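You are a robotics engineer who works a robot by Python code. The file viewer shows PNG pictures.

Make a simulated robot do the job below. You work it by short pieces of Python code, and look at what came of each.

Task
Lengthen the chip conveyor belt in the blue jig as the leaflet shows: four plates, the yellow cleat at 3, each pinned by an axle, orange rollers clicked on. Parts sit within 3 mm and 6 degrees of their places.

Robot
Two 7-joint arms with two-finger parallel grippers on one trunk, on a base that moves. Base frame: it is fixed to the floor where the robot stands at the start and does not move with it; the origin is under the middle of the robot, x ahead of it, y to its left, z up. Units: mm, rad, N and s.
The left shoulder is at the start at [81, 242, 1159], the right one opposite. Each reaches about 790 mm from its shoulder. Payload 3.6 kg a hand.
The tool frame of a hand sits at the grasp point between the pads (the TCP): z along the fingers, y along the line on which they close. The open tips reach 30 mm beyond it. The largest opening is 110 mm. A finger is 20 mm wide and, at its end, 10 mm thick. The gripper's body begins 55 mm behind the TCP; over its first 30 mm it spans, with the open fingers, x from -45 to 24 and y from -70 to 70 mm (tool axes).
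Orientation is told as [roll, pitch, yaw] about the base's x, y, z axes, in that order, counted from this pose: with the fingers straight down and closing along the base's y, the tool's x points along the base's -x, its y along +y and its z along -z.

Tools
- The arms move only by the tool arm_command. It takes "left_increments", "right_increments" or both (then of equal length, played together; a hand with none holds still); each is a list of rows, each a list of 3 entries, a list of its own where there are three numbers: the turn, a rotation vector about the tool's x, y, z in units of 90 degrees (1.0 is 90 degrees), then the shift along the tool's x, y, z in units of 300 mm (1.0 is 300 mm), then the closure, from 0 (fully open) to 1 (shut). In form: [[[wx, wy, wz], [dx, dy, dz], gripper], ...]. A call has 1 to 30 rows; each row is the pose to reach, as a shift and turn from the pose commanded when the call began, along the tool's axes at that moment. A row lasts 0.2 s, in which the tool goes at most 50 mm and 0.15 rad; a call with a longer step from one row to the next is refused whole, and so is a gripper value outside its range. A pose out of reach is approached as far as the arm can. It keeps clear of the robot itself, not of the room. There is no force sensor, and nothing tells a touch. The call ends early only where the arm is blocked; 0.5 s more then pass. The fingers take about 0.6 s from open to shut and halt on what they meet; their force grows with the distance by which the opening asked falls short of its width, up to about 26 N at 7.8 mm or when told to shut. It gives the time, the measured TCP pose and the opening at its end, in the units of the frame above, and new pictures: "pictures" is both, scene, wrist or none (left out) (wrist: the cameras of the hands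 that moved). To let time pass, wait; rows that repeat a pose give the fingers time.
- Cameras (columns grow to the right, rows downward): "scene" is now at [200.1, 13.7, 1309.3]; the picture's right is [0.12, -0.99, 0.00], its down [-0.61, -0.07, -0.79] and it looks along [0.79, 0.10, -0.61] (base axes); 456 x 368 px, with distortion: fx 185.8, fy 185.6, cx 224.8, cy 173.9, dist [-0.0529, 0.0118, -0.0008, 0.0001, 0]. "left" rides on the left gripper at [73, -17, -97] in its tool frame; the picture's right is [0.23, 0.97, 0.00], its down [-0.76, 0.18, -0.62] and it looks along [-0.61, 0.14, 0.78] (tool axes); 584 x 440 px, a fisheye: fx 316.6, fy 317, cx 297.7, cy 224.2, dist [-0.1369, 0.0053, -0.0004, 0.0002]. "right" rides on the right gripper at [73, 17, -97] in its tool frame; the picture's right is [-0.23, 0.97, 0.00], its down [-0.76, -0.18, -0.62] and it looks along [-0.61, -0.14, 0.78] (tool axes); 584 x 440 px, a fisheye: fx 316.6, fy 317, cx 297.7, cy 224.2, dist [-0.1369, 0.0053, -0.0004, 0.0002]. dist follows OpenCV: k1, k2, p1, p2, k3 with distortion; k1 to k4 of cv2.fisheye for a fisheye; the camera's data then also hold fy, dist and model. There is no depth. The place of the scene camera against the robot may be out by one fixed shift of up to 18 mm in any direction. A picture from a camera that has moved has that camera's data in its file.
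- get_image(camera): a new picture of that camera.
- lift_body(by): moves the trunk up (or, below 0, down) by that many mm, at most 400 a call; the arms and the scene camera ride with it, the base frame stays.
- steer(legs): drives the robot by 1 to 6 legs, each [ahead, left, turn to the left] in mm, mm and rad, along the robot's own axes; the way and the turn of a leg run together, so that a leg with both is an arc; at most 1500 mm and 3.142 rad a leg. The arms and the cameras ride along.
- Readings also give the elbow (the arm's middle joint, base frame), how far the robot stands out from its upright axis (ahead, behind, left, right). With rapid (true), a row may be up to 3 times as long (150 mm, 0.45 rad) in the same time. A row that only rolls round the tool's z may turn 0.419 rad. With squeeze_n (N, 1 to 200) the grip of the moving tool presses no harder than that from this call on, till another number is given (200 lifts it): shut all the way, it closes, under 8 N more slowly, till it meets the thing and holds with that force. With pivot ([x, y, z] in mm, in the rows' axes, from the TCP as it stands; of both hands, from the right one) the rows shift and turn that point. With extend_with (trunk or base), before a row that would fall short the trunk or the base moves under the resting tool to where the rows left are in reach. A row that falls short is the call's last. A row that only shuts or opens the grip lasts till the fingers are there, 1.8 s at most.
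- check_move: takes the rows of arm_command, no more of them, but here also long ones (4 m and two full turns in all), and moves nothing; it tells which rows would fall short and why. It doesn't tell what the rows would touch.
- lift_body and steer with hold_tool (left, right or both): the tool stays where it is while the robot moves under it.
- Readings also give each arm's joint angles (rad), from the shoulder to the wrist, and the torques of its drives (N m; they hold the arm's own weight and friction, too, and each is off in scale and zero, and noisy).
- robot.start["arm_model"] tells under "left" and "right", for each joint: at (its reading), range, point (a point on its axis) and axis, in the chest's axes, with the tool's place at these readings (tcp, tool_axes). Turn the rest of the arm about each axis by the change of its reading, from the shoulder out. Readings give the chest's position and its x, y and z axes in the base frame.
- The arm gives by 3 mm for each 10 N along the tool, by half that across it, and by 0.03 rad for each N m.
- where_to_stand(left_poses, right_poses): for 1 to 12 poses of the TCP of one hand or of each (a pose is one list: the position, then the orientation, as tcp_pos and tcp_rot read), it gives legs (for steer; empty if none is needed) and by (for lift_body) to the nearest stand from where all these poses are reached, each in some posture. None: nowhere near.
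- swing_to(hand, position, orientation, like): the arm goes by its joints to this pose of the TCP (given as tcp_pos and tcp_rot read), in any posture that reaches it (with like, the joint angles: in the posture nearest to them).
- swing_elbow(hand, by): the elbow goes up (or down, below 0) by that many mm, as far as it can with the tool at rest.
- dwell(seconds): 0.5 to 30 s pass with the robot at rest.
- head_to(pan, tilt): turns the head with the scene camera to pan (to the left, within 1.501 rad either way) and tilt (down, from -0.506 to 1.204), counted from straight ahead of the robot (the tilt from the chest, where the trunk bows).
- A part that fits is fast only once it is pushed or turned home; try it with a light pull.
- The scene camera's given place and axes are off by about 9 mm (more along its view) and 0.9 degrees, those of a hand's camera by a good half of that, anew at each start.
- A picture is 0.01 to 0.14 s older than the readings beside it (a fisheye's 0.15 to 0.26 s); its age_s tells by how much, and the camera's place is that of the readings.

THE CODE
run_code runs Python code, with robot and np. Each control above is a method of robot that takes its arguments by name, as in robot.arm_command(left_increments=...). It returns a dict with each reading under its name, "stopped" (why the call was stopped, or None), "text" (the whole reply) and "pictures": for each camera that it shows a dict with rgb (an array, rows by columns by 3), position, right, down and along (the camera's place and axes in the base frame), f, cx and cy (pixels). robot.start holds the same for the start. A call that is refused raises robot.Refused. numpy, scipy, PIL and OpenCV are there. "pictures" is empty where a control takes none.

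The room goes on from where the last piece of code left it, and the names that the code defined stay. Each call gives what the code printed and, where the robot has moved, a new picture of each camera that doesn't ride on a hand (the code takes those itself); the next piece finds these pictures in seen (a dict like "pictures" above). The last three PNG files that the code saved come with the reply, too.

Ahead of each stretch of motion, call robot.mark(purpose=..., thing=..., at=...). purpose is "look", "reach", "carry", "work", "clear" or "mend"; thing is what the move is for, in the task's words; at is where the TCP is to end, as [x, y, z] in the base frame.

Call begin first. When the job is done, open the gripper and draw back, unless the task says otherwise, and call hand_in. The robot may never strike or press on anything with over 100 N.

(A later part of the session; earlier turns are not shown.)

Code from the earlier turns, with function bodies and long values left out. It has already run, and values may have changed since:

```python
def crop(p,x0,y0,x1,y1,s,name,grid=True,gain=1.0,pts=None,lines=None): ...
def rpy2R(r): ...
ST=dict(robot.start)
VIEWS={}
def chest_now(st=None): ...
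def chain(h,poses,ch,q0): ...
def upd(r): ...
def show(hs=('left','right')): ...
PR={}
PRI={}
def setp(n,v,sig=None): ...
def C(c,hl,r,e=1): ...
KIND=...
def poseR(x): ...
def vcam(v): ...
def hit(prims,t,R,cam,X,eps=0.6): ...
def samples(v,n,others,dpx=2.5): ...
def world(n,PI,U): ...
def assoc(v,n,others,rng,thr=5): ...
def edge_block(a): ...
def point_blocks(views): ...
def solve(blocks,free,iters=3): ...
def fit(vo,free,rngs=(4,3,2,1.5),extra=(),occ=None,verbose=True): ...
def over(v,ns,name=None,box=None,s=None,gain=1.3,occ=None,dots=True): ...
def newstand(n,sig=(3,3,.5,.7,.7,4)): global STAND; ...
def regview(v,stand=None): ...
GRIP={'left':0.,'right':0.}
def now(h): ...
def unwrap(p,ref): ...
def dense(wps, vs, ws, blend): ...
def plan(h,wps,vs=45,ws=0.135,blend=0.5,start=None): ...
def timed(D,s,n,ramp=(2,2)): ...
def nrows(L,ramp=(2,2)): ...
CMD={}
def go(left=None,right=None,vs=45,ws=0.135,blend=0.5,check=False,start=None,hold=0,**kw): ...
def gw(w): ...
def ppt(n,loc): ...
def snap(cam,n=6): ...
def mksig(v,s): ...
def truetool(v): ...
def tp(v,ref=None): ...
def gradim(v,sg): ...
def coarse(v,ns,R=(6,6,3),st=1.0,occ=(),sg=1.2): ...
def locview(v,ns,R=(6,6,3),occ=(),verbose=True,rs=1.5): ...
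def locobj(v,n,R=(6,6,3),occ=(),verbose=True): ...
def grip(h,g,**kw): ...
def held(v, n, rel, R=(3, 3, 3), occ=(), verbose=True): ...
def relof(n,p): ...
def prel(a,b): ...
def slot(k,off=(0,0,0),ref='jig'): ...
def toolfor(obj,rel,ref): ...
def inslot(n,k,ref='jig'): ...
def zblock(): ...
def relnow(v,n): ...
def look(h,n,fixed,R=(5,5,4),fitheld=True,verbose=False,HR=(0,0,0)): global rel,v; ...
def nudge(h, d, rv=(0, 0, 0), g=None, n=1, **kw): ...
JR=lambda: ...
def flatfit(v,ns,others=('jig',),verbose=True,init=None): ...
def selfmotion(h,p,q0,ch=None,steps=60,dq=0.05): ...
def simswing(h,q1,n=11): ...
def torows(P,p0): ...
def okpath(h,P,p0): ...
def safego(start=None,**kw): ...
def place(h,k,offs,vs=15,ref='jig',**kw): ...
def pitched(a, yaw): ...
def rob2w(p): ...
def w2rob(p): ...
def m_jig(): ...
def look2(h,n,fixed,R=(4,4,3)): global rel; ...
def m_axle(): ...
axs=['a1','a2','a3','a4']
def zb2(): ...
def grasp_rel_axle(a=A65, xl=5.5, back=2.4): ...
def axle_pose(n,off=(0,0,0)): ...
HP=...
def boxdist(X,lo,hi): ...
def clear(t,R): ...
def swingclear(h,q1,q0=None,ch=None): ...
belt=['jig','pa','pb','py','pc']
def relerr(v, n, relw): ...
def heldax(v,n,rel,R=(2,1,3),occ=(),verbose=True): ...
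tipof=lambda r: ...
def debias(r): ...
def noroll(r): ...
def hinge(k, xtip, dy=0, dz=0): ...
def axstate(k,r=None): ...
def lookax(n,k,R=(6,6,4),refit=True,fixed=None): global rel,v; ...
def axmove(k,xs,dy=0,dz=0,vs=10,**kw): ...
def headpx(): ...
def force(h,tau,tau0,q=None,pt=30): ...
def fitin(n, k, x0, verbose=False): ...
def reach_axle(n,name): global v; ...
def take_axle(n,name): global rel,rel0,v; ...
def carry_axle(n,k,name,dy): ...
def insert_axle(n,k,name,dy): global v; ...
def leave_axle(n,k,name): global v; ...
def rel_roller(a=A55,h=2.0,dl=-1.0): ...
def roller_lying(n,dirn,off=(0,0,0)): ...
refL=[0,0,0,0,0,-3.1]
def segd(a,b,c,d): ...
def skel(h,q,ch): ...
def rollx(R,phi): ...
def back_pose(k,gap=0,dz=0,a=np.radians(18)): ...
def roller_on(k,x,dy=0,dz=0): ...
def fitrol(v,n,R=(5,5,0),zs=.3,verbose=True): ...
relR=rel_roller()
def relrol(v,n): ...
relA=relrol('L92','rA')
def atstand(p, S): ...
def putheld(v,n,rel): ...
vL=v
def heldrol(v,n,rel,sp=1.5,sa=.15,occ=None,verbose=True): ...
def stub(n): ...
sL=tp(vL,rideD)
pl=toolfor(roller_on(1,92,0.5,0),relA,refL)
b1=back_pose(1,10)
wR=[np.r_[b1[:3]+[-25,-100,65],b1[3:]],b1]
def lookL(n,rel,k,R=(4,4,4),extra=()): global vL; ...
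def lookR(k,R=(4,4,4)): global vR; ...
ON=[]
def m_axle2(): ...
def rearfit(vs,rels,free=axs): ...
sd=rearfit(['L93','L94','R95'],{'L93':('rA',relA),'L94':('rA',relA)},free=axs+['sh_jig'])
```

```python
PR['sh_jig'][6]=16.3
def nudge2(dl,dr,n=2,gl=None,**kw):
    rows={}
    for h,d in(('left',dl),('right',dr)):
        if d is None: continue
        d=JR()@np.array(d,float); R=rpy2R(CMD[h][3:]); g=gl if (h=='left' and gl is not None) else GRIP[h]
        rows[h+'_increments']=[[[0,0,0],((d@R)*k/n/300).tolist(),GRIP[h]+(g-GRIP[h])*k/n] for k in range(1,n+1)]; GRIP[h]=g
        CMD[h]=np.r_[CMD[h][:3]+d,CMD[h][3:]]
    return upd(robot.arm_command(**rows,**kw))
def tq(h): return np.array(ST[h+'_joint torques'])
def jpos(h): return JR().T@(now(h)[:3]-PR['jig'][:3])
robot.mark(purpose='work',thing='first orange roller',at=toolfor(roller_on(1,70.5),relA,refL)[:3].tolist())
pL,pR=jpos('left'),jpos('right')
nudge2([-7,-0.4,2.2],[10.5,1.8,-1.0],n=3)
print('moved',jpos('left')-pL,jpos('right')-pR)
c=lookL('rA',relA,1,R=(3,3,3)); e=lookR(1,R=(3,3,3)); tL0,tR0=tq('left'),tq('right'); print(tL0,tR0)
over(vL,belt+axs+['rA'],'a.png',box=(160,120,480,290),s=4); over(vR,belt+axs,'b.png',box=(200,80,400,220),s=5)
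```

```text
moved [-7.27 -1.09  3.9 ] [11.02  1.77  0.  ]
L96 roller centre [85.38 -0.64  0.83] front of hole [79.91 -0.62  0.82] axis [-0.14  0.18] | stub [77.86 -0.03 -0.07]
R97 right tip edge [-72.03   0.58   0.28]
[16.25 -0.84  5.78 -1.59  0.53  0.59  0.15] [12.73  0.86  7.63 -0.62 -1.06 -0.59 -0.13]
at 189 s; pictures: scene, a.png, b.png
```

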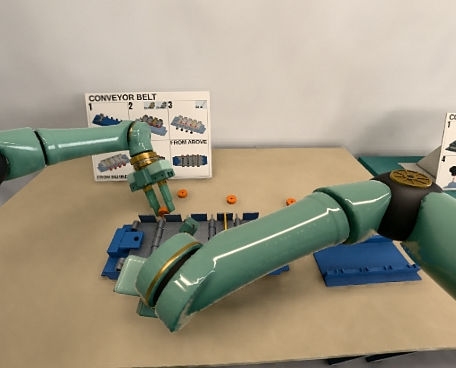

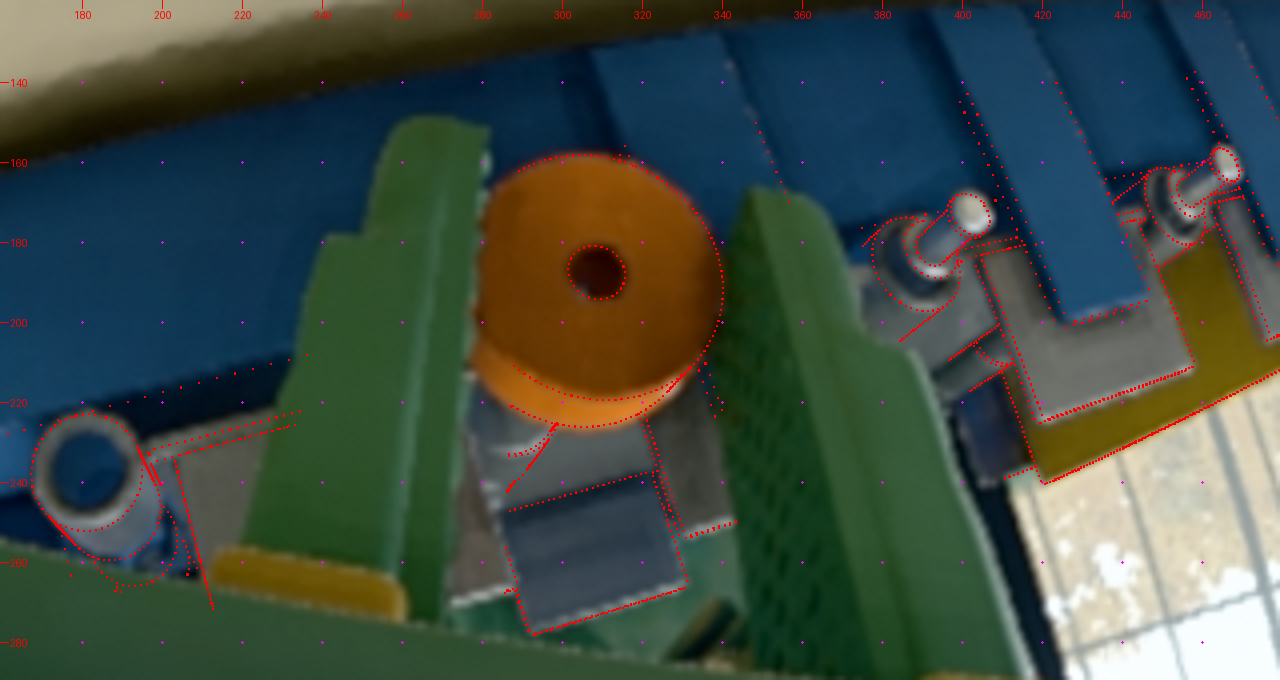

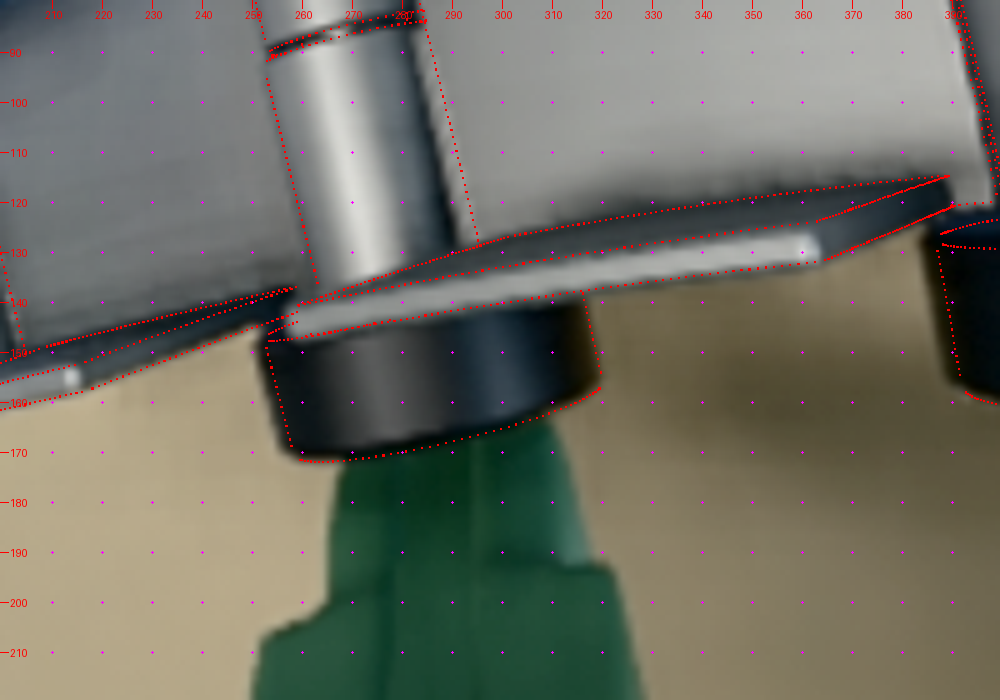

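```python
pL,pR=jpos('left'),jpos('right')
nudge2([-4.5,0.7,-0.9],[1.5,0,0],n=2)
print('moved',jpos('left')-pL,jpos('right')-pR)
c=lookL('rA',relA,1,R=(3,3,3)); e=lookR(1,R=(3,3,3))
print('FL',force('left',tq('left'),tL0)[0],'FR',force('right',tq('right'),tR0)[0])
over(vL,belt+axs+['rA'],'a.png',box=(160,120,480,290),s=4)
```

```text
moved [-4.76  0.87 -0.5 ] [ 0.13  0.49 -0.4 ]
L98 roller centre [81.6  -0.57  0.21] front of hole [76.13 -0.56  0.18] axis [-0.08  0.38] | stub [77.86 -0.03 -0.07]
R99 right tip edge [-72.07   0.76  -0.41]
FL [-1.25  0.43  1.78] FR [ 3.04 -0.    1.17]
at 190 s; pictures: scene, a.png
```

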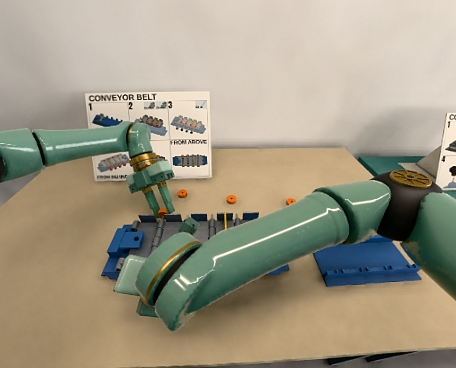

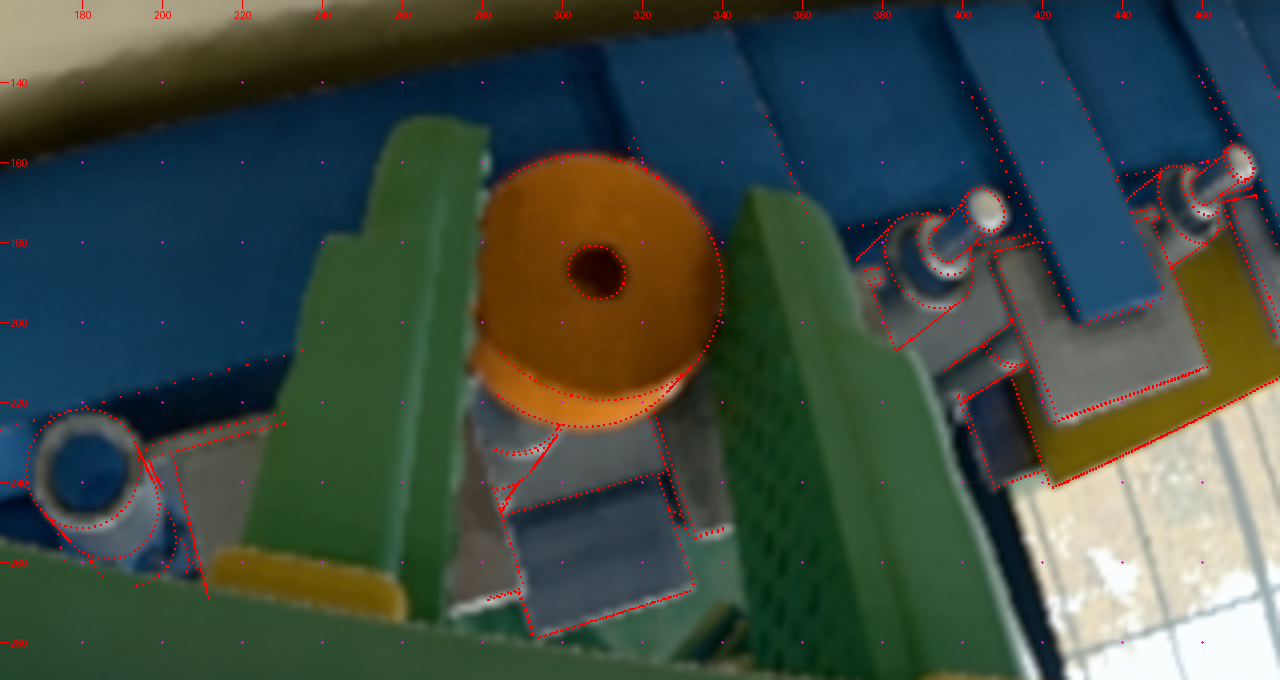

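```python
def state(n,rel,k,pic=True,box=(160,120,480,290)):
    c=lookL(n,rel,k,R=(3,3,3)); e=lookR(k,R=(3,3,3))
    print('FL',force('left',tq('left'),tL0)[0],'FR',force('right',tq('right'),tR0)[0],'w',ST['left_grip_width'])
    if pic: over(vL,belt+axs+[n],'a.png',box=box,s=4)
    return c,e
pL,pR=jpos('left'),jpos('right')
nudge2([-7,0.3,0],None,n=3)
print('moved',jpos('left')-pL,jpos('right')-pR)
c,e=state('rA',relA,1)
```

```text
moved [-6.08 -1.15 -0.7 ] [-0.01 -0.1   0.  ]
L100 roller centre [75.46 -0.06 -0.4 ] front of hole [69.99 -0.05 -0.42] axis [-0.12  0.27] | stub [77.86 -0.03 -0.07]
R101 right tip edge [-72.08   1.02  -0.11]
FL [-2.02  1.22  3.62] FR [ 2.57 -0.78  1.94] w 28.9
at 191 s; pictures: scene, a.png
```

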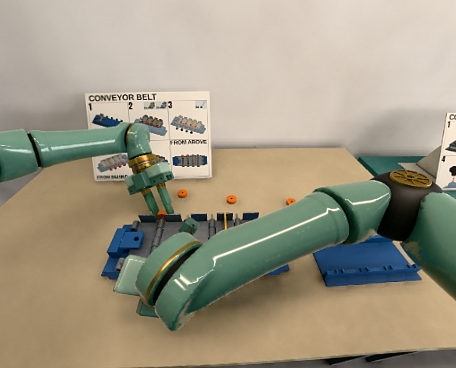

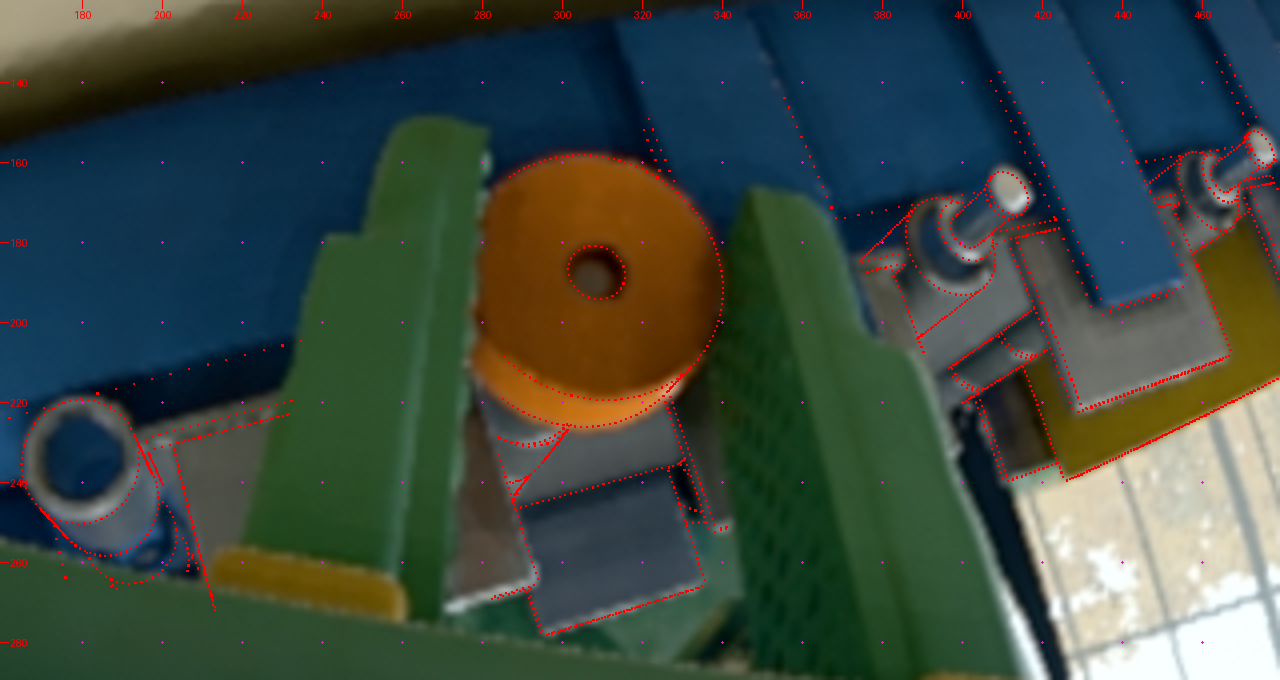

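```python
pL,pR=jpos('left'),jpos('right')
nudge2([-7.5,0,0],[1.0,0,0],n=3)
print('moved',jpos('left')-pL,jpos('right')-pR)
c,e=state('rA',relA,1,box=(240,130,400,260))
over(vR,belt+axs,'b.png',box=(200,80,400,220),s=5)
```

```text
moved [-4.95  1.08  1.  ] [-0.71 -0.16 -2.3 ]
L102 roller centre [69.65 -0.07 -0.48] front of hole [64.18 -0.06 -0.55] axis [-0.11  0.71] | stub [77.86 -0.03 -0.07]
R103 right tip edge [-72.07   1.41  -0.46]
FL [-9.44  3.54  4.87] FR [ 6.36 -0.06  1.21] w 28.9
at 192 s; pictures: scene, a.png, b.png
```

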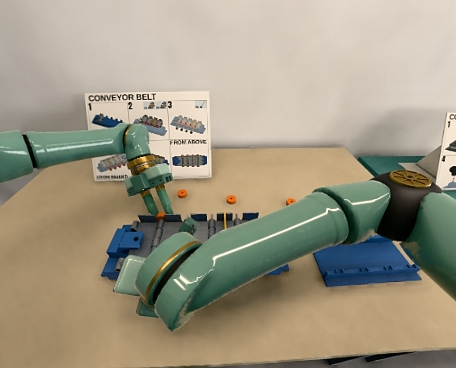

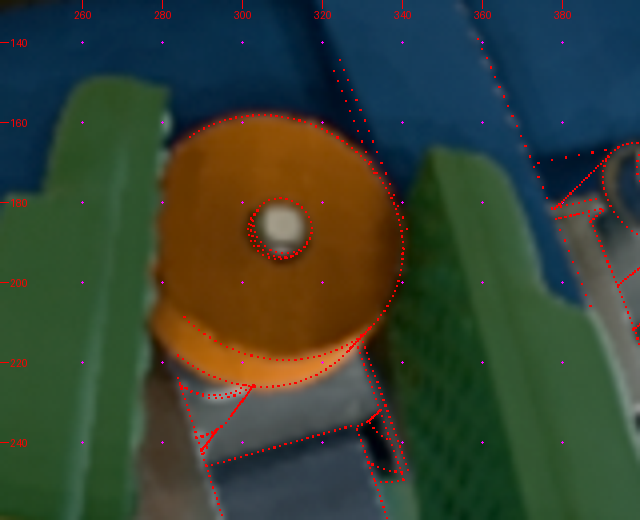

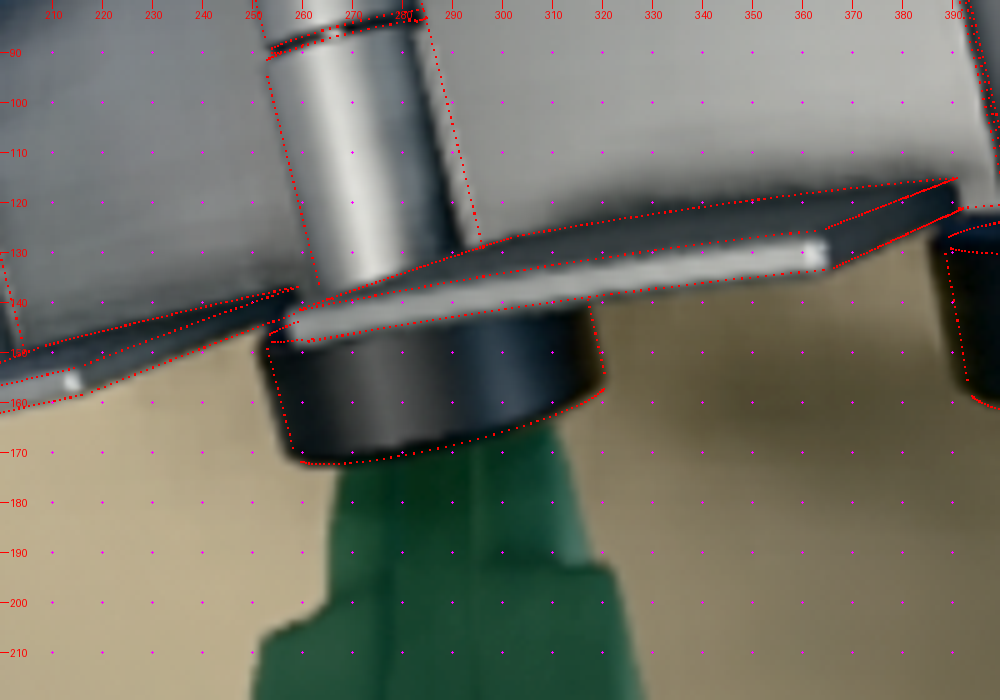

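```python
pL,pR=jpos('left'),jpos('right')
nudge2([-2,0,0],[1.5,0,0],n=1)
print('moved',jpos('left')-pL,jpos('right')-pR)
c,e=state('rA',relA,1,pic=False)
crop(VIEWS[vL]['p'],260,140,360,240,7,'b.png',gain=1.3)
pL,pR=jpos('left'),jpos('right')
nudge2([8,0,0],[-4,0,0],n=3)
print('moved',jpos('left')-pL,jpos('right')-pR)
c,e=state('rA',relA,1,pic=False)
crop(VIEWS[vL]['p'],260,140,360,240,7,'c.png',gain=1.3)
```

```text
moved [-0.2   0.01  0.2 ] [0.13 0.49 0.1 ]
L104 roller centre [69.41  0.05 -0.7 ] front of hole [63.94  0.05 -0.78] axis [-0.   0.8] | stub [77.86 -0.03 -0.07]
R105 right tip edge [-72.01   1.25  -0.79]
FL [-14.55   2.23   4.56] FR [11.13 -0.47  1.92] w 29.0
moved [ 0.39 -0.12 -0.5 ] [-0.41 -0.18 -0.4 ]
L106 roller centre [69.42 -0.08 -0.8 ] front of hole [63.95 -0.06 -0.82] axis [-0.25  0.2 ] | stub [77.86 -0.03 -0.07]
R107 right tip edge [-72.09   1.41  -0.91]
FL [6.68 1.49 3.33] FR [ 0.59  1.8  -1.  ] w 28.9
at 193 s; pictures: scene, b.png, c.png
```

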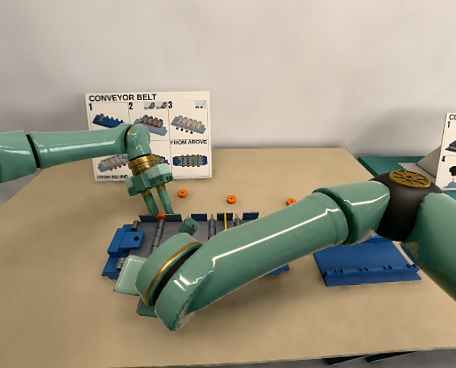

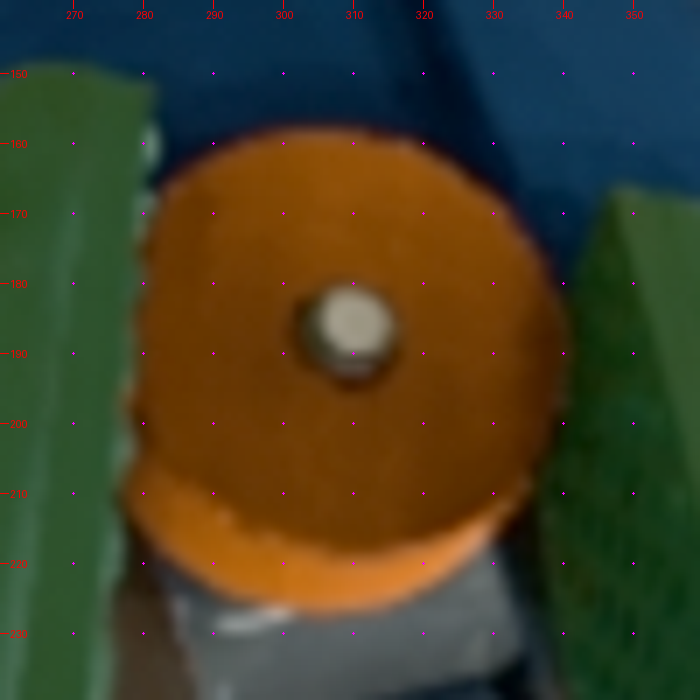

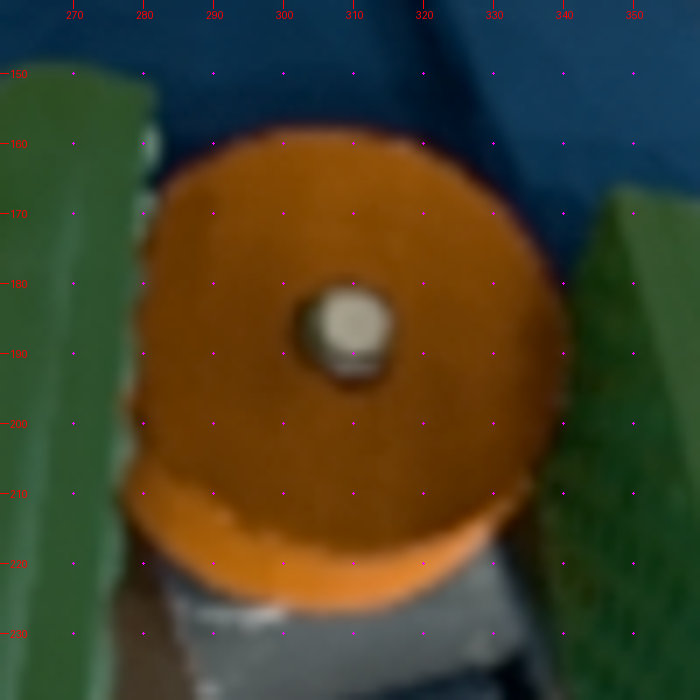

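```python
pL,pR=jpos('left'),jpos('right')
nudge2([3,0,0],None,n=1)
print('moved',jpos('left')-pL,jpos('right')-pR, 'cmd-meas',JR().T@(CMD['left'][:3]-now('left')[:3]))
c,e=state('rA',relA,1,pic=False)
crop(VIEWS[vL]['p'],260,140,360,240,7,'c.png',gain=1.3)
```

```text
moved [ 5.81  0.07 -0.5 ] [-0.35  0.92 -0.4 ] cmd-meas [ 1.62  2.42 -1.06]
L108 roller centre [74.07  0.22 -0.46] front of hole [68.6   0.24 -0.47] axis [-0.16  0.16] | stub [77.86 -0.03 -0.07]
R109 right tip edge [-72.08   1.43  -1.07]
FL [1.   0.55 1.32] FR [ 0.68 -0.63  1.48] w 28.9
at 194 s; pictures: scene, c.png
```

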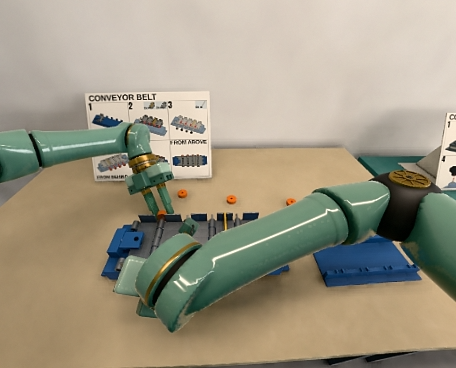

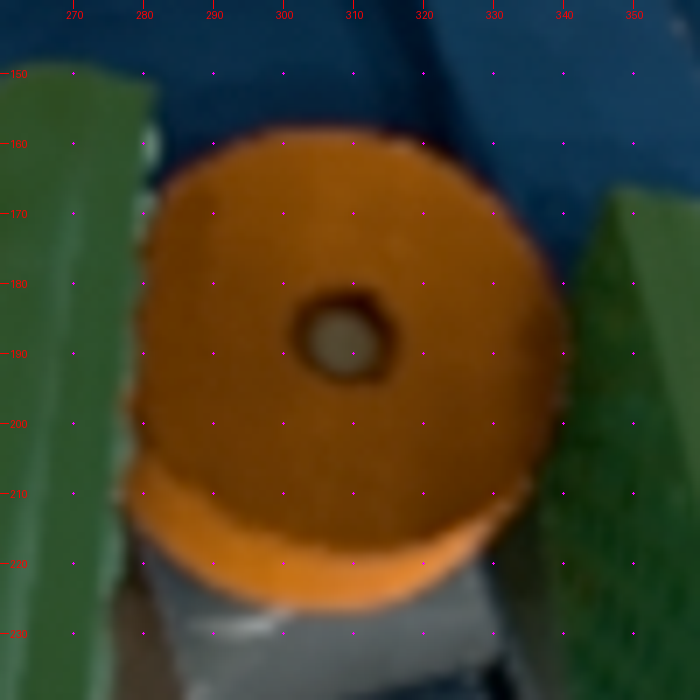

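```python
robot.mark(purpose='mend',thing='first orange roller',at=toolfor(roller_on(1,69.6),relA,refL)[:3].tolist())
pL,pR=jpos('left'),jpos('right')
nudge2([13,0,0],None,n=3)
print('moved',jpos('left')-pL,jpos('right')-pR)
c,e=state('rA',relA,1,box=(160,120,480,290))
r2=heldrol(vL,'rA',relA,sp=.3); putheld(vL,'rA',relA)
```

```text
moved [12.99  1.26  0.5 ] [0.01 0.2  0.1 ]
L110 roller centre [88.47  0.35  0.72] front of hole [83.    0.37  0.7 ] axis [-0.19  0.17] | stub [77.86 -0.03 -0.07]
R111 right tip edge [-72.07   1.63  -1.13]
FL [0.41 0.73 0.28] FR [ 0.78 -0.2   0.73] w 28.9
rA in hand vs before: shift [ 0.4   0.2  -0.16] axis tilt deg [ 0.  -1.2 -2.7]
at 195 s; pictures: scene, a.png
```

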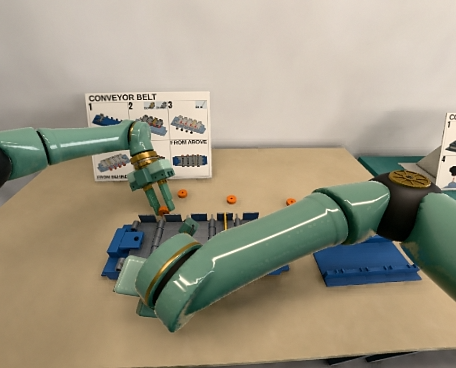

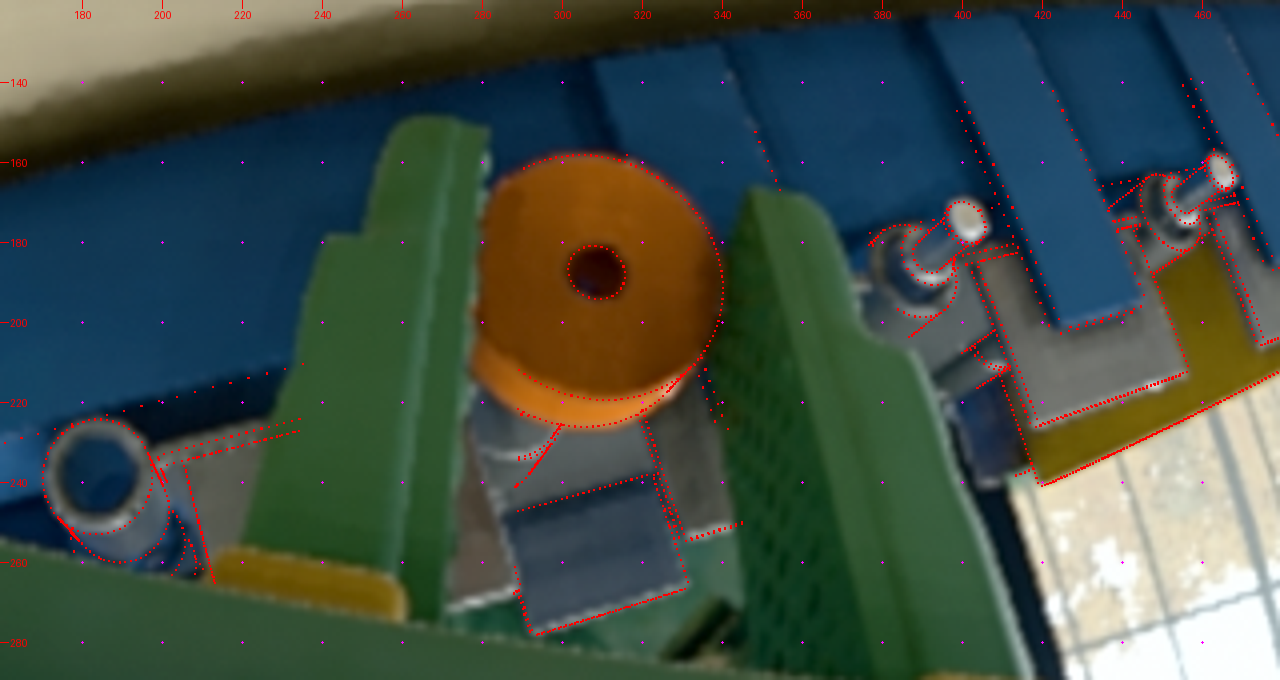

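```python
def step(dl,dr,n_,rel,k,n=1):
    pL,pR=jpos('left'),jpos('right'); nudge2(dl,dr,n=n)
    print('cmd',dl,dr,'moved',jpos('left')-pL,jpos('right')-pR); return state(n_,rel,k,pic=False)
c,e=step([-9,0,-0.6],[2.5,0,0],'rA',relA,1,n=3)
FL=force('left',tq('left'),tL0)[0]
if FL[0]>-4 and c[0]<82.5:
    c,e=step([-(c[0]-72.5),0,0],None,'rA',relA,1,n=3)
```

```text
cmd [-9, 0, -0.6] [2.5, 0, 0] moved [-10.99   0.53  -1.5 ] [ 0.09 -0.21  0.4 ]
L112 roller centre [80.79 -0.15 -1.22] front of hole [75.32 -0.14 -1.24] axis [-0.1   0.21] | stub [77.86 -0.03 -0.07]
R113 right tip edge [-72.05   0.87  -0.76]
FL [-0.6   1.15  1.29] FR [ 4.38  1.15 -0.33] w 28.9
cmd [np.float64(-8.285636740131537), 0, 0] None moved [-5.48 -1.29 -0.5 ] [ 0.1  -0.01 -0.1 ]
L114 roller centre [71.87  0.04 -1.44] front of hole [66.4   0.05 -1.45] axis [-0.09  0.12] | stub [77.86 -0.03 -0.07]
R115 right tip edge [-71.99   1.41  -0.88]
FL [0.06 0.48 0.51] FR [4.97 0.12 0.09] w 28.9
at 197 s; pictures: scene
```

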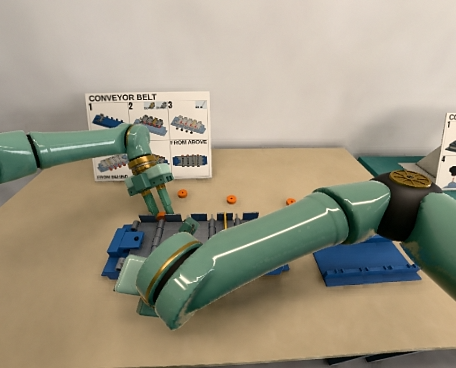

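```python
crop(VIEWS[vL]['p'],285,165,335,215,10,'a.png',gain=1.5)
for i in range(2):
    c,e=step([-2,0,0.2],None,'rA',relA,1)
    crop(VIEWS[vL]['p'],285,165,335,215,10,'bc'[i]+'.png',gain=1.5)
```

```text
cmd [-2, 0, 0.2] None moved [-3.96 -0.88  1.4 ] [ 0.   0.  -0.1]
L116 roller centre [70.2  -0.   -0.84] front of hole [64.73  0.01 -0.85] axis [-0.14  0.1 ] | stub [77.86 -0.03 -0.07]
R117 right tip edge [-72.01   1.42  -0.96]
FL [-1.42  0.72  1.85] FR [ 5.37  1.45 -0.11] w 28.9
cmd [-2, 0, 0.2] None moved [0.01 0.1  0.  ] [0. 0. 0.]
L118 roller centre [69.44  0.03 -0.84] front of hole [63.97  0.04 -0.86] axis [-0.13  0.24] | stub [77.86 -0.03 -0.07]
R119 right tip edge [-72.04   1.38  -0.95]
FL [-5.34  1.07  1.11] FR [ 6.01  0.91 -0.13] w 28.9
at 198 s; pictures: scene, a.png, b.png, c.png
```

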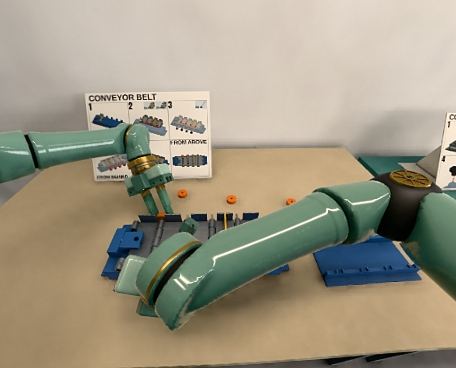

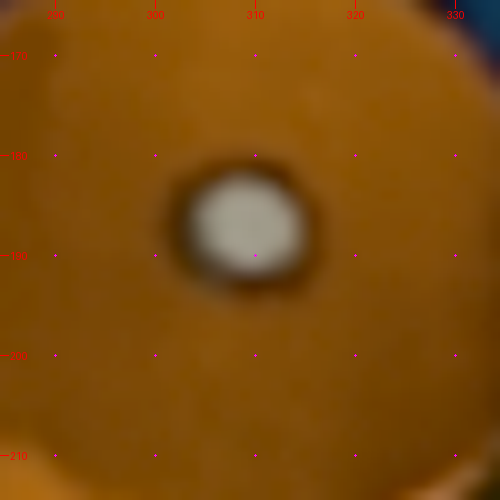

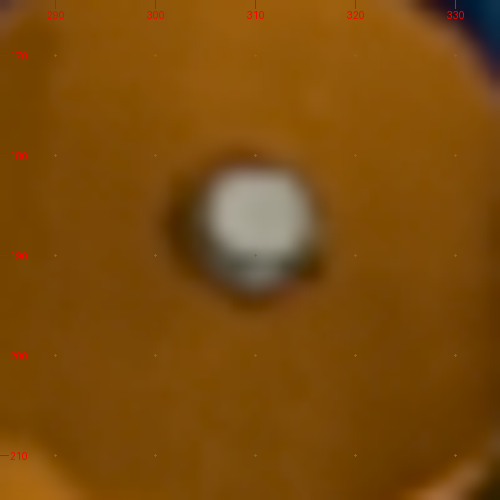

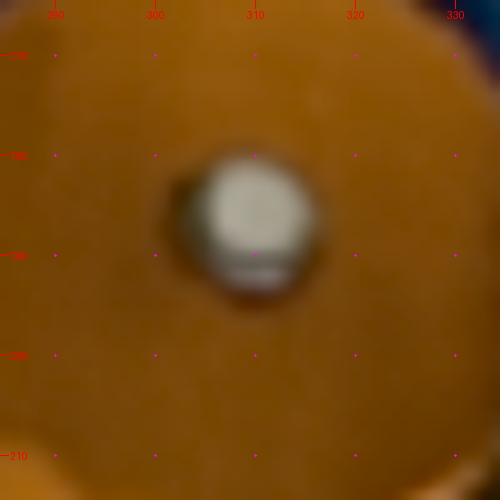

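```python
c,e=step([-7,0,0],[6,0,0],'rA',relA,1,n=2)
r2=heldrol(vL,'rA',relA,sp=.3); putheld(vL,'rA',relA)
crop(VIEWS[vL]['p'],285,165,335,215,10,'a.png',gain=1.5)
F=force('left',tq('left'),tL0)[0][0]; d=float((4.0-F)/2.75); print('pull',d)
```

```text
cmd [-7, 0, 0] [6, 0, 0] moved [-0.11  1.51  0.2 ] [0.6  0.07 0.4 ]
L120 roller centre [69.13 -0.29 -0.12] front of hole [63.66 -0.32 -0.26] axis [0.26 1.45] | stub [77.86 -0.03 -0.07]
R121 right tip edge [-71.9    1.12  -2.48]
FL [-22.54   4.1    4.44] FR [18.91  1.22  1.68] w 29.0
rA in hand vs before: shift [ 0.55  0.11 -0.14] axis tilt deg [ 0.  -2.8 -4.8]
pull 9.650746360784218
at 199 s; pictures: scene, a.png
```

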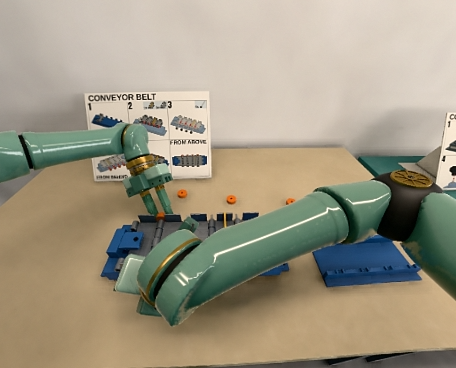

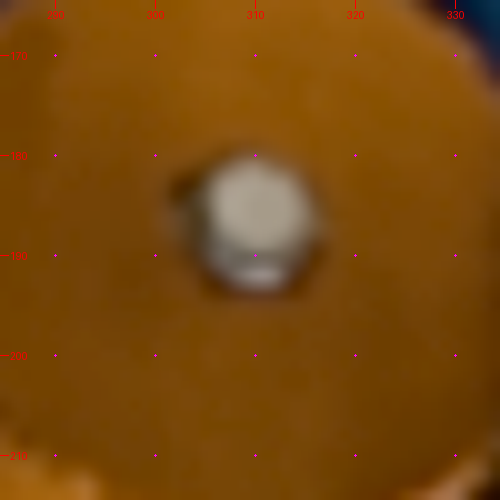

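```python
c,e=step([10.0,0,0],[-10,0,0],'rA',relA,1,n=3)
crop(VIEWS[vL]['p'],285,165,335,215,10,'a.png',gain=1.5)
print([ (force('left',np.array(upd(robot.get_image(camera='left')).get('left_joint torques',tq('left'))),tL0)[0]).round(1) for i in range(3)])
```

```text
cmd [10.0, 0, 0] [-10, 0, 0] moved [ 0.58 -0.43 -0.6 ] [-1.02 -2.05  0.3 ]
L122 roller centre [68.97 -0.05 -1.62] front of hole [63.5  -0.04 -1.63] axis [-0.1   0.13] | stub [77.86 -0.03 -0.07]
R123 right tip edge [-72.09  -0.16  -1.33]
FL [ 2.4  -0.41  0.68] FR [-1.61 -0.34  0.84] w 28.9
[array([ 2.4, -0.4,  0.7]), array([ 2.4, -0.4,  0.7]), array([ 2.4, -0.4,  0.7])]
at 200 s; pictures: scene, a.png
```

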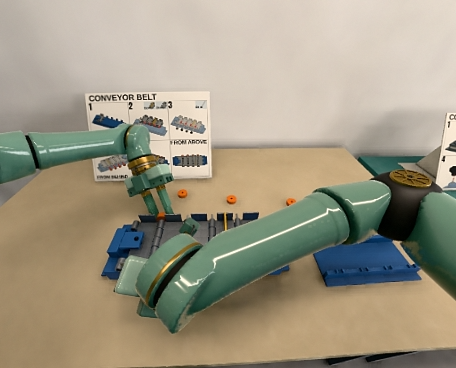

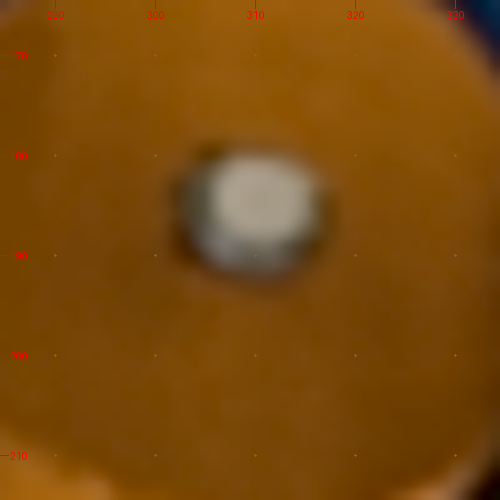

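```python
c,e=step([1.1,0,0],None,'rA',relA,1,n=1)
crop(VIEWS[vL]['p'],285,165,335,215,10,'a.png',gain=1.5)
```

```text
cmd [1.1, 0, 0] None moved [-0.01 -0.2   0.  ] [0.  0.  0.1]
L124 roller centre [69.   -0.02 -1.62] front of hole [63.53 -0.01 -1.64] axis [-0.09  0.12] | stub [77.86 -0.03 -0.07]
R125 right tip edge [-72.05   0.35  -0.29]
FL [ 4.8  -0.09  1.24] FR [-0.95  0.54 -0.53] w 28.9
at 200 s; pictures: scene, a.png
```

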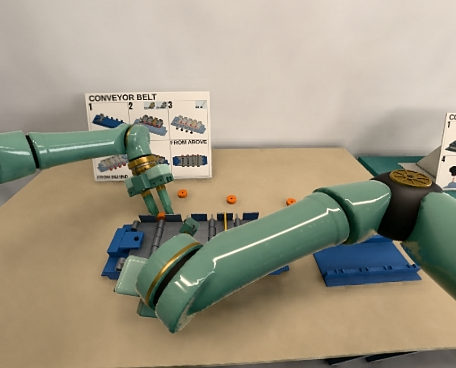

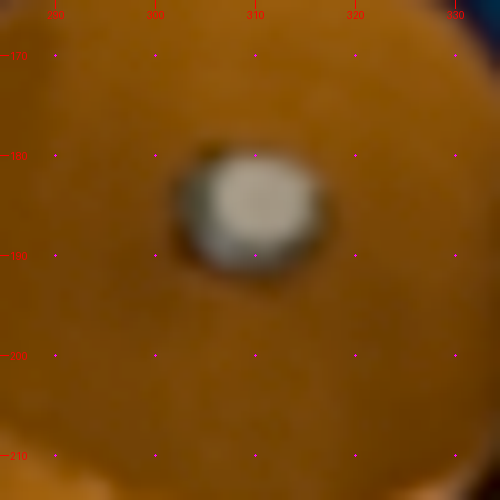

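```python
def leafd(t,R):
    X=t+HP@R.T; ch_=np.array([.995,.097,0]); nn=np.cos(np.pi/6)*ch_-np.sin(np.pi/6)*np.array([0,0,1.])
    d=-((X-[918,214,847])@nn); s=(X-[918,214,847])@np.array([-.097,.995,0]); return np.hypot(np.maximum(d,0),np.maximum(-s,0)).min()
def pathclear(P):
    o=[dict(clear(p[:3],rpy2R(p[3:6])),leaf=leafd(p[:3],rpy2R(p[3:6]))) for p in P]
    return {k:[round(x[k]) for x in o] for k in('belt','table','leaf')}
dirs={'rB':-68,'rC':-82,'rD':-85}
def to_next(nn,k,run=False):
    # leave hinge k, go over roller nn; right hand goes before head k+1
    sL=tp(vL,CMD['left']); sR=tp(vR,CMD['right']); dn=np.radians(dirs[nn])
    T=toolfor(roller_lying(nn,dn,(-18,0,32)),relR,refL); T=unwrap(T,sL)
    w1=np.r_[sL[:3]+JR()@[22,0,6],sL[3:]]; mid=(w1+T)/2; mid[2]+=12
    wl=[w1,mid,np.r_[T,gw(46)]]
    b=back_pose(k+1,9); wr=[np.r_[sR[:3]+JR()@[-10,-5,0],sR[3:]],b]
    if not run:
        P=go(left=wl,right=wr,start={'left':sL,'right':sR},check=True,vs=35)
        print(T,pathclear(P['left']),pathclear(P['right'])['belt'])
        ch=chest_now(); print(chain('left',[sL,w1,mid,T],ch,ST['left_joint angles'])[-1],chain('right',[sR,b],ch,ST['right_joint angles'])[-1]); return
    robot.mark(purpose='reach',thing=NAME[nn],at=T[:3].tolist())
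    safego(left=wl,right=wr,start={'left':sL,'right':sR},vs=35)
NAME={'rA':'first orange roller','rB':'second orange roller','rC':'third orange roller','rD':'fourth orange roller'}
to_next('rB',1)
```

```text
left 16 rows: every row is in reach
right 16 rows: every row is in reach
[812.27 339.01 906.6    0.     0.96  -4.33] {'belt': [0, 13, 18, 23, 28, 34, 41, 47, 43, 32, 22, 16, 20, 22, 21, 24], 'table': [34, 37, 37, 38, 39, 40, 41, 42, 41, 39, 37, 36, 35, 34, 33, 33], 'leaf': [72, 68, 73, 77, 83, 90, 99, 108, 116, 110, 103, 97, 91, 84, 77, 75]} [1, 2, 4, 6, 7, 8, 8, 8, 9, 9, 9, 8, 8, 8, 8, 8]
(array([ 1.18,  0.96, -1.19,  1.48, -1.35,  0.86, -1.2 ]), np.float64(0.00010624996055501078), array([ 502.1 ,  619.45, 1057.85]), np.float64(0.9171476093240698)) (array([ 1.34,  0.17, -1.54,  2.19,  1.26, -1.61, -0.76]), np.float64(0.00015175621219643177), array([ 528.5 , -135.05, 1032.91]), np.float64(0.3186053996458136))
at 200 s; pictures: scene
```

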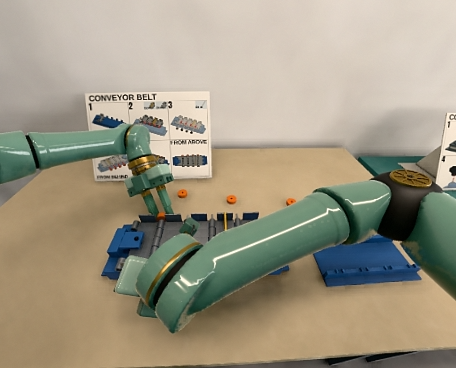

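```python
for dd in (-68,-75,-80):
    G=toolfor(roller_lying('rB',np.radians(dd)),relR,refL); print(dd,pathclear([G]),chain('left',[G],chest_now(),[1.18,0.96,-1.19,1.48,-1.35,0.86,-1.2])[0][::3])
def release(n,k):
    robot.mark(purpose='clear',thing=NAME[n],at=(CMD['left'][:3]+JR()@[22,0,6]).tolist())
    nudge2([-1.0,0,0],None,n=2,gl=gw(44))
    print('w',ST['left_grip_width'])
    if ST['left_grip_width']<40: grip('left',gw(44))
    p=PR['jig'][:3]+JR()@(stub(axs[k-1])-[7.9,0,0]); setp(n,np.r_[p,0,0,PR['jig'][5]],[1,1,1,1e-6,.02,.02]); ON.append(n)
release('rA',1)
v=snap('left'); over(v,['rA'],'a.png',box=(220,120,400,260),s=6,dots=False)
```

```text
-68 {'belt': [30], 'table': [1], 'leaf': [54]} (array([ 1.14,  0.88, -1.19,  1.4 , -1.35,  0.82, -1.24]), np.float64(1.112202933926903))
-75 {'belt': [44], 'table': [1], 'leaf': [46]} (array([ 1.16,  0.83, -1.17,  1.28, -1.31,  1.  , -1.47]), np.float64(1.2277612931708515))
-80 {'belt': [54], 'table': [1], 'leaf': [39]} (array([ 1.18,  0.78, -1.17,  1.19, -1.3 ,  1.13, -1.62]), np.float64(1.150397800094583))
w 43.8
at 201 s; pictures: scene, a.png
```

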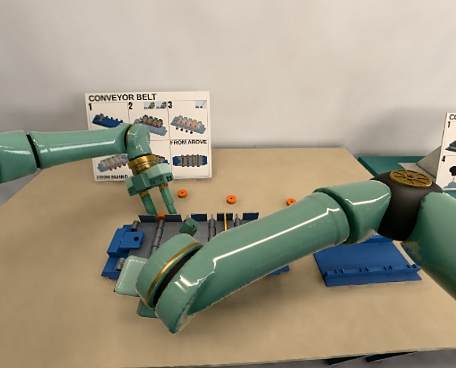

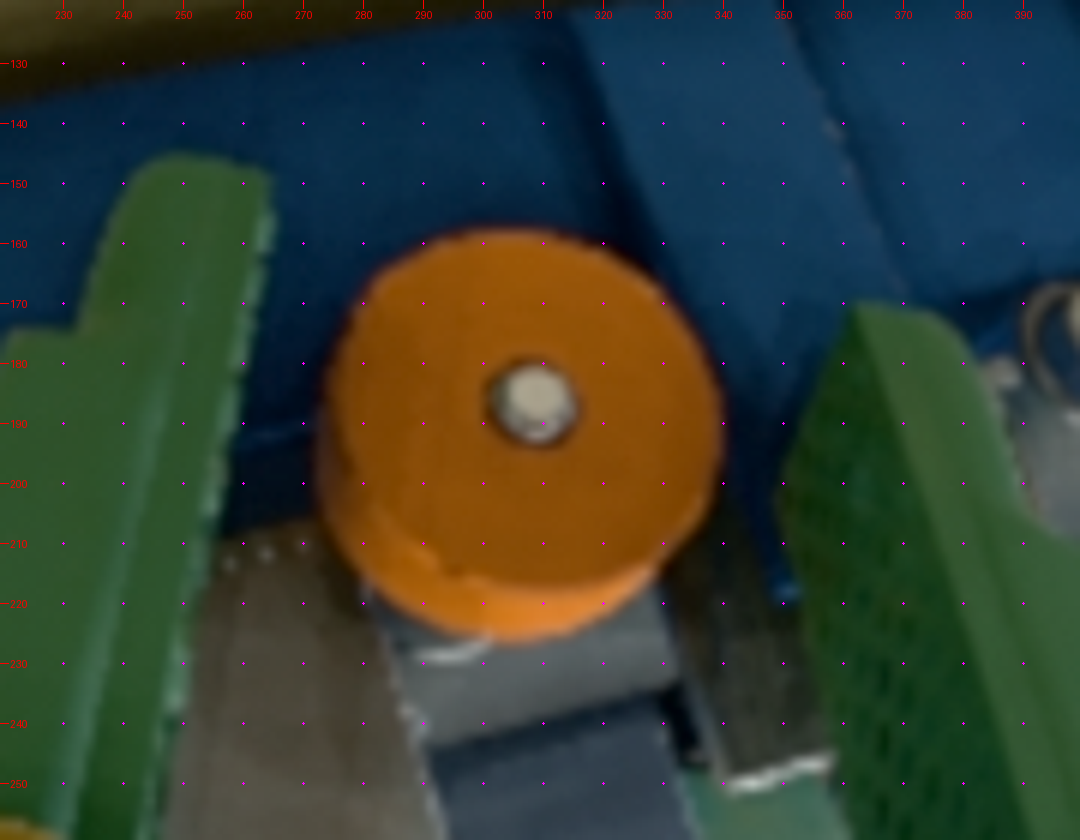

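```python
dirs['rB']=-72
to_next('rB',1,run=True)
v=snap('left'); over(v,belt+axs+ON+['rB'],'a.png',box=(0,0,584,440),s=2); show()
```

```text
left 16 rows; err [-0.54  0.43  2.6 ] [ 6.  -8.9  5. ] w 45.4 q [ 1.31  0.95 -1.35  1.42 -1.2   0.9  -1.35]
right 16 rows; err [-0.74  3.54 -0.93] [-4.4  3.1 -2.8] w 0.0 q [ 1.62  0.13 -1.77  2.2   1.2  -1.34 -0.62]
left [814.1 340.3 909.2] [0.006, 0.951, 1.89] w 45.4 q [ 1.31  0.95 -1.35  1.42 -1.2   0.9  -1.35] el [514.9, 616.3, 1076.7]
right [522.7 241.8 921.3] [-0.55, 0.274, 3.035] w 0.0 q [ 1.62  0.13 -1.77  2.2   1.2  -1.34 -0.62] el [554.5, -126.5, 1111.6]
t 204.8 base [190.7, 168.9, -0.109] chest [255.3, 162.8, 1159.2]
at 205 s; pictures: scene, a.png
```

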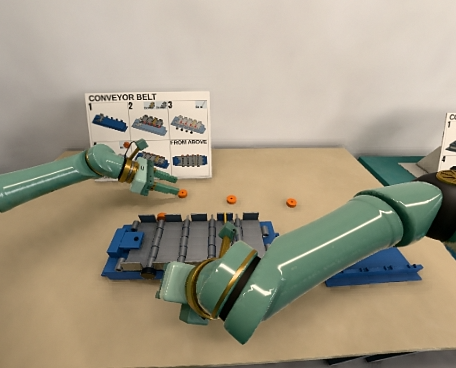

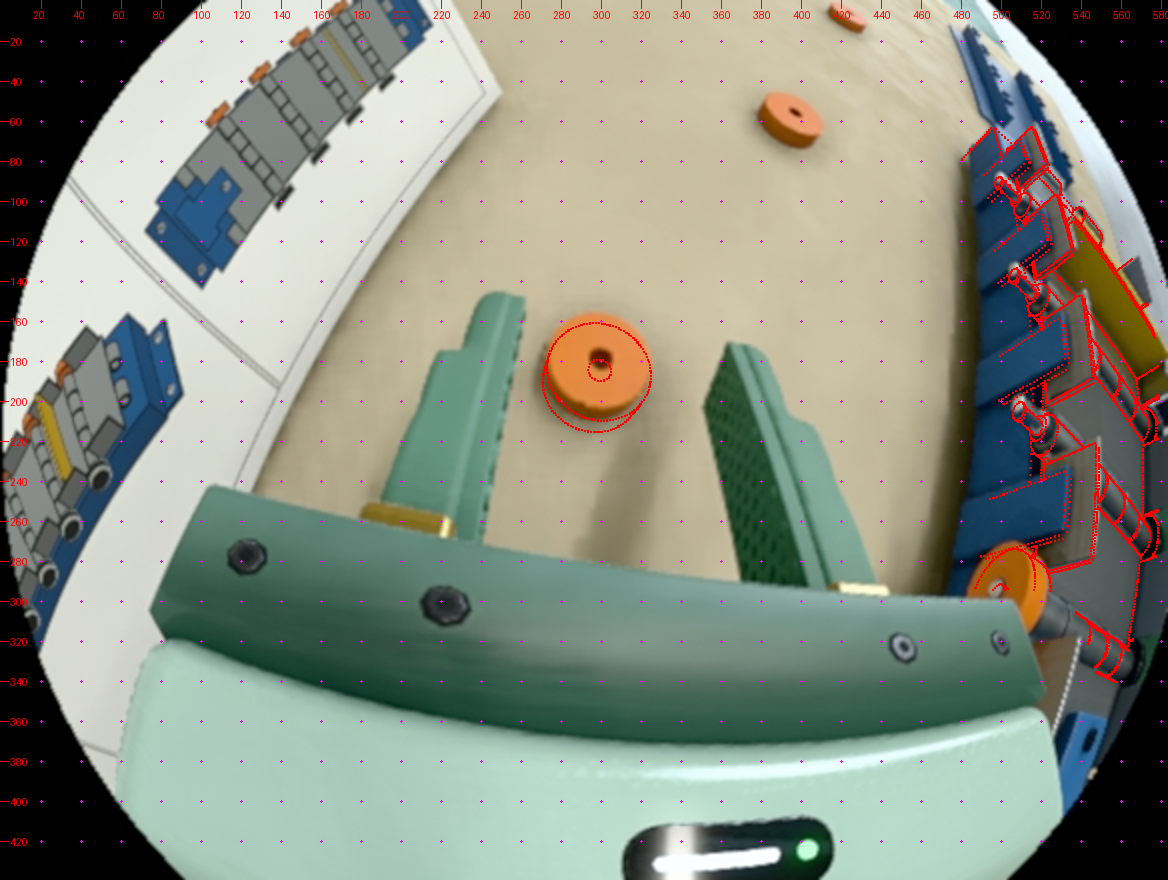

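```python
def locpick(n,R=(4,4,3),zs=.3):
    global v
    locview(v,belt+axs+ON,R=R,rs=3,verbose=False); print('dv',PR['dv_'+v],'true-meas',tp(v,CMD['left'])[:3]-now('left')[:3])
    fitrol(v,n,zs=zs); print('relerr',relerr(v,n,relR)[0])
locpick('rB'); fitrol(v,'rB',zs=3); fitrol(v,'rB',verbose=False)
over(v,belt+axs+ON,'b.png',box=(460,50,584,350),s=4)
def down(n):
    global v
    dn=np.radians(dirs[n]); s=tp(v,CMD['left'])
    G=unwrap(toolfor(roller_lying(n,dn),relR,refL),s); w2=unwrap(toolfor(roller_lying(n,dn,(-0.5,0,3.5)),relR,refL),s)
    robot.mark(purpose='reach',thing=NAME[n],at=G[:3].tolist())
    safego(left=[np.r_[w2,gw(44)]],start={'left':s},vs=15)
    v=snap('left'); locpick(n); print('true-G',tp(v,G)-G)
    over(v,[n],'a.png',box=(220,110,400,260),occ=belt,s=5)
down('rB')
```

```text
dv [ 1.02  2.61  0.64 -5.48 -3.09 -8.54] true-meas [-0.22  0.8  -0.35]
fit: L127/rB n120 0.28
rB [825.21 305.28 852.12] deg [  0.   -89.94   0.  ] sd [0.06 0.13 0.26] [0. 0. 0.]
relerr [-34.52   0.34  20.39]
fit: L127/rB n119 0.18
rB [825.23 304.56 850.52] deg [  0.   -89.94   0.  ] sd [0.06 0.22 0.47] [0. 0. 0.]
left 4 rows; err [-0.87 -2.24  0.78] [-3.   9.1 -7. ] w 44.8 q [ 1.26  0.88 -1.37  1.35 -1.14  0.83 -1.41]
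dv [-0.81  2.61  0.49 -2.64 -1.56 -2.77] true-meas [ 1.42  1.79 -0.36]
fit: L128/rB n143 0.40
rB [825.37 305.46 852.17] deg [  0.   -89.94   0.  ] sd [0.05 0.11 0.22] [0. 0. 0.]
relerr [-3.91  0.17 -0.29]
true-G [ 0.4   0.03  3.91 -0.    0.   -0.  ]
at 206 s; pictures: scene, b.png, a.png
```

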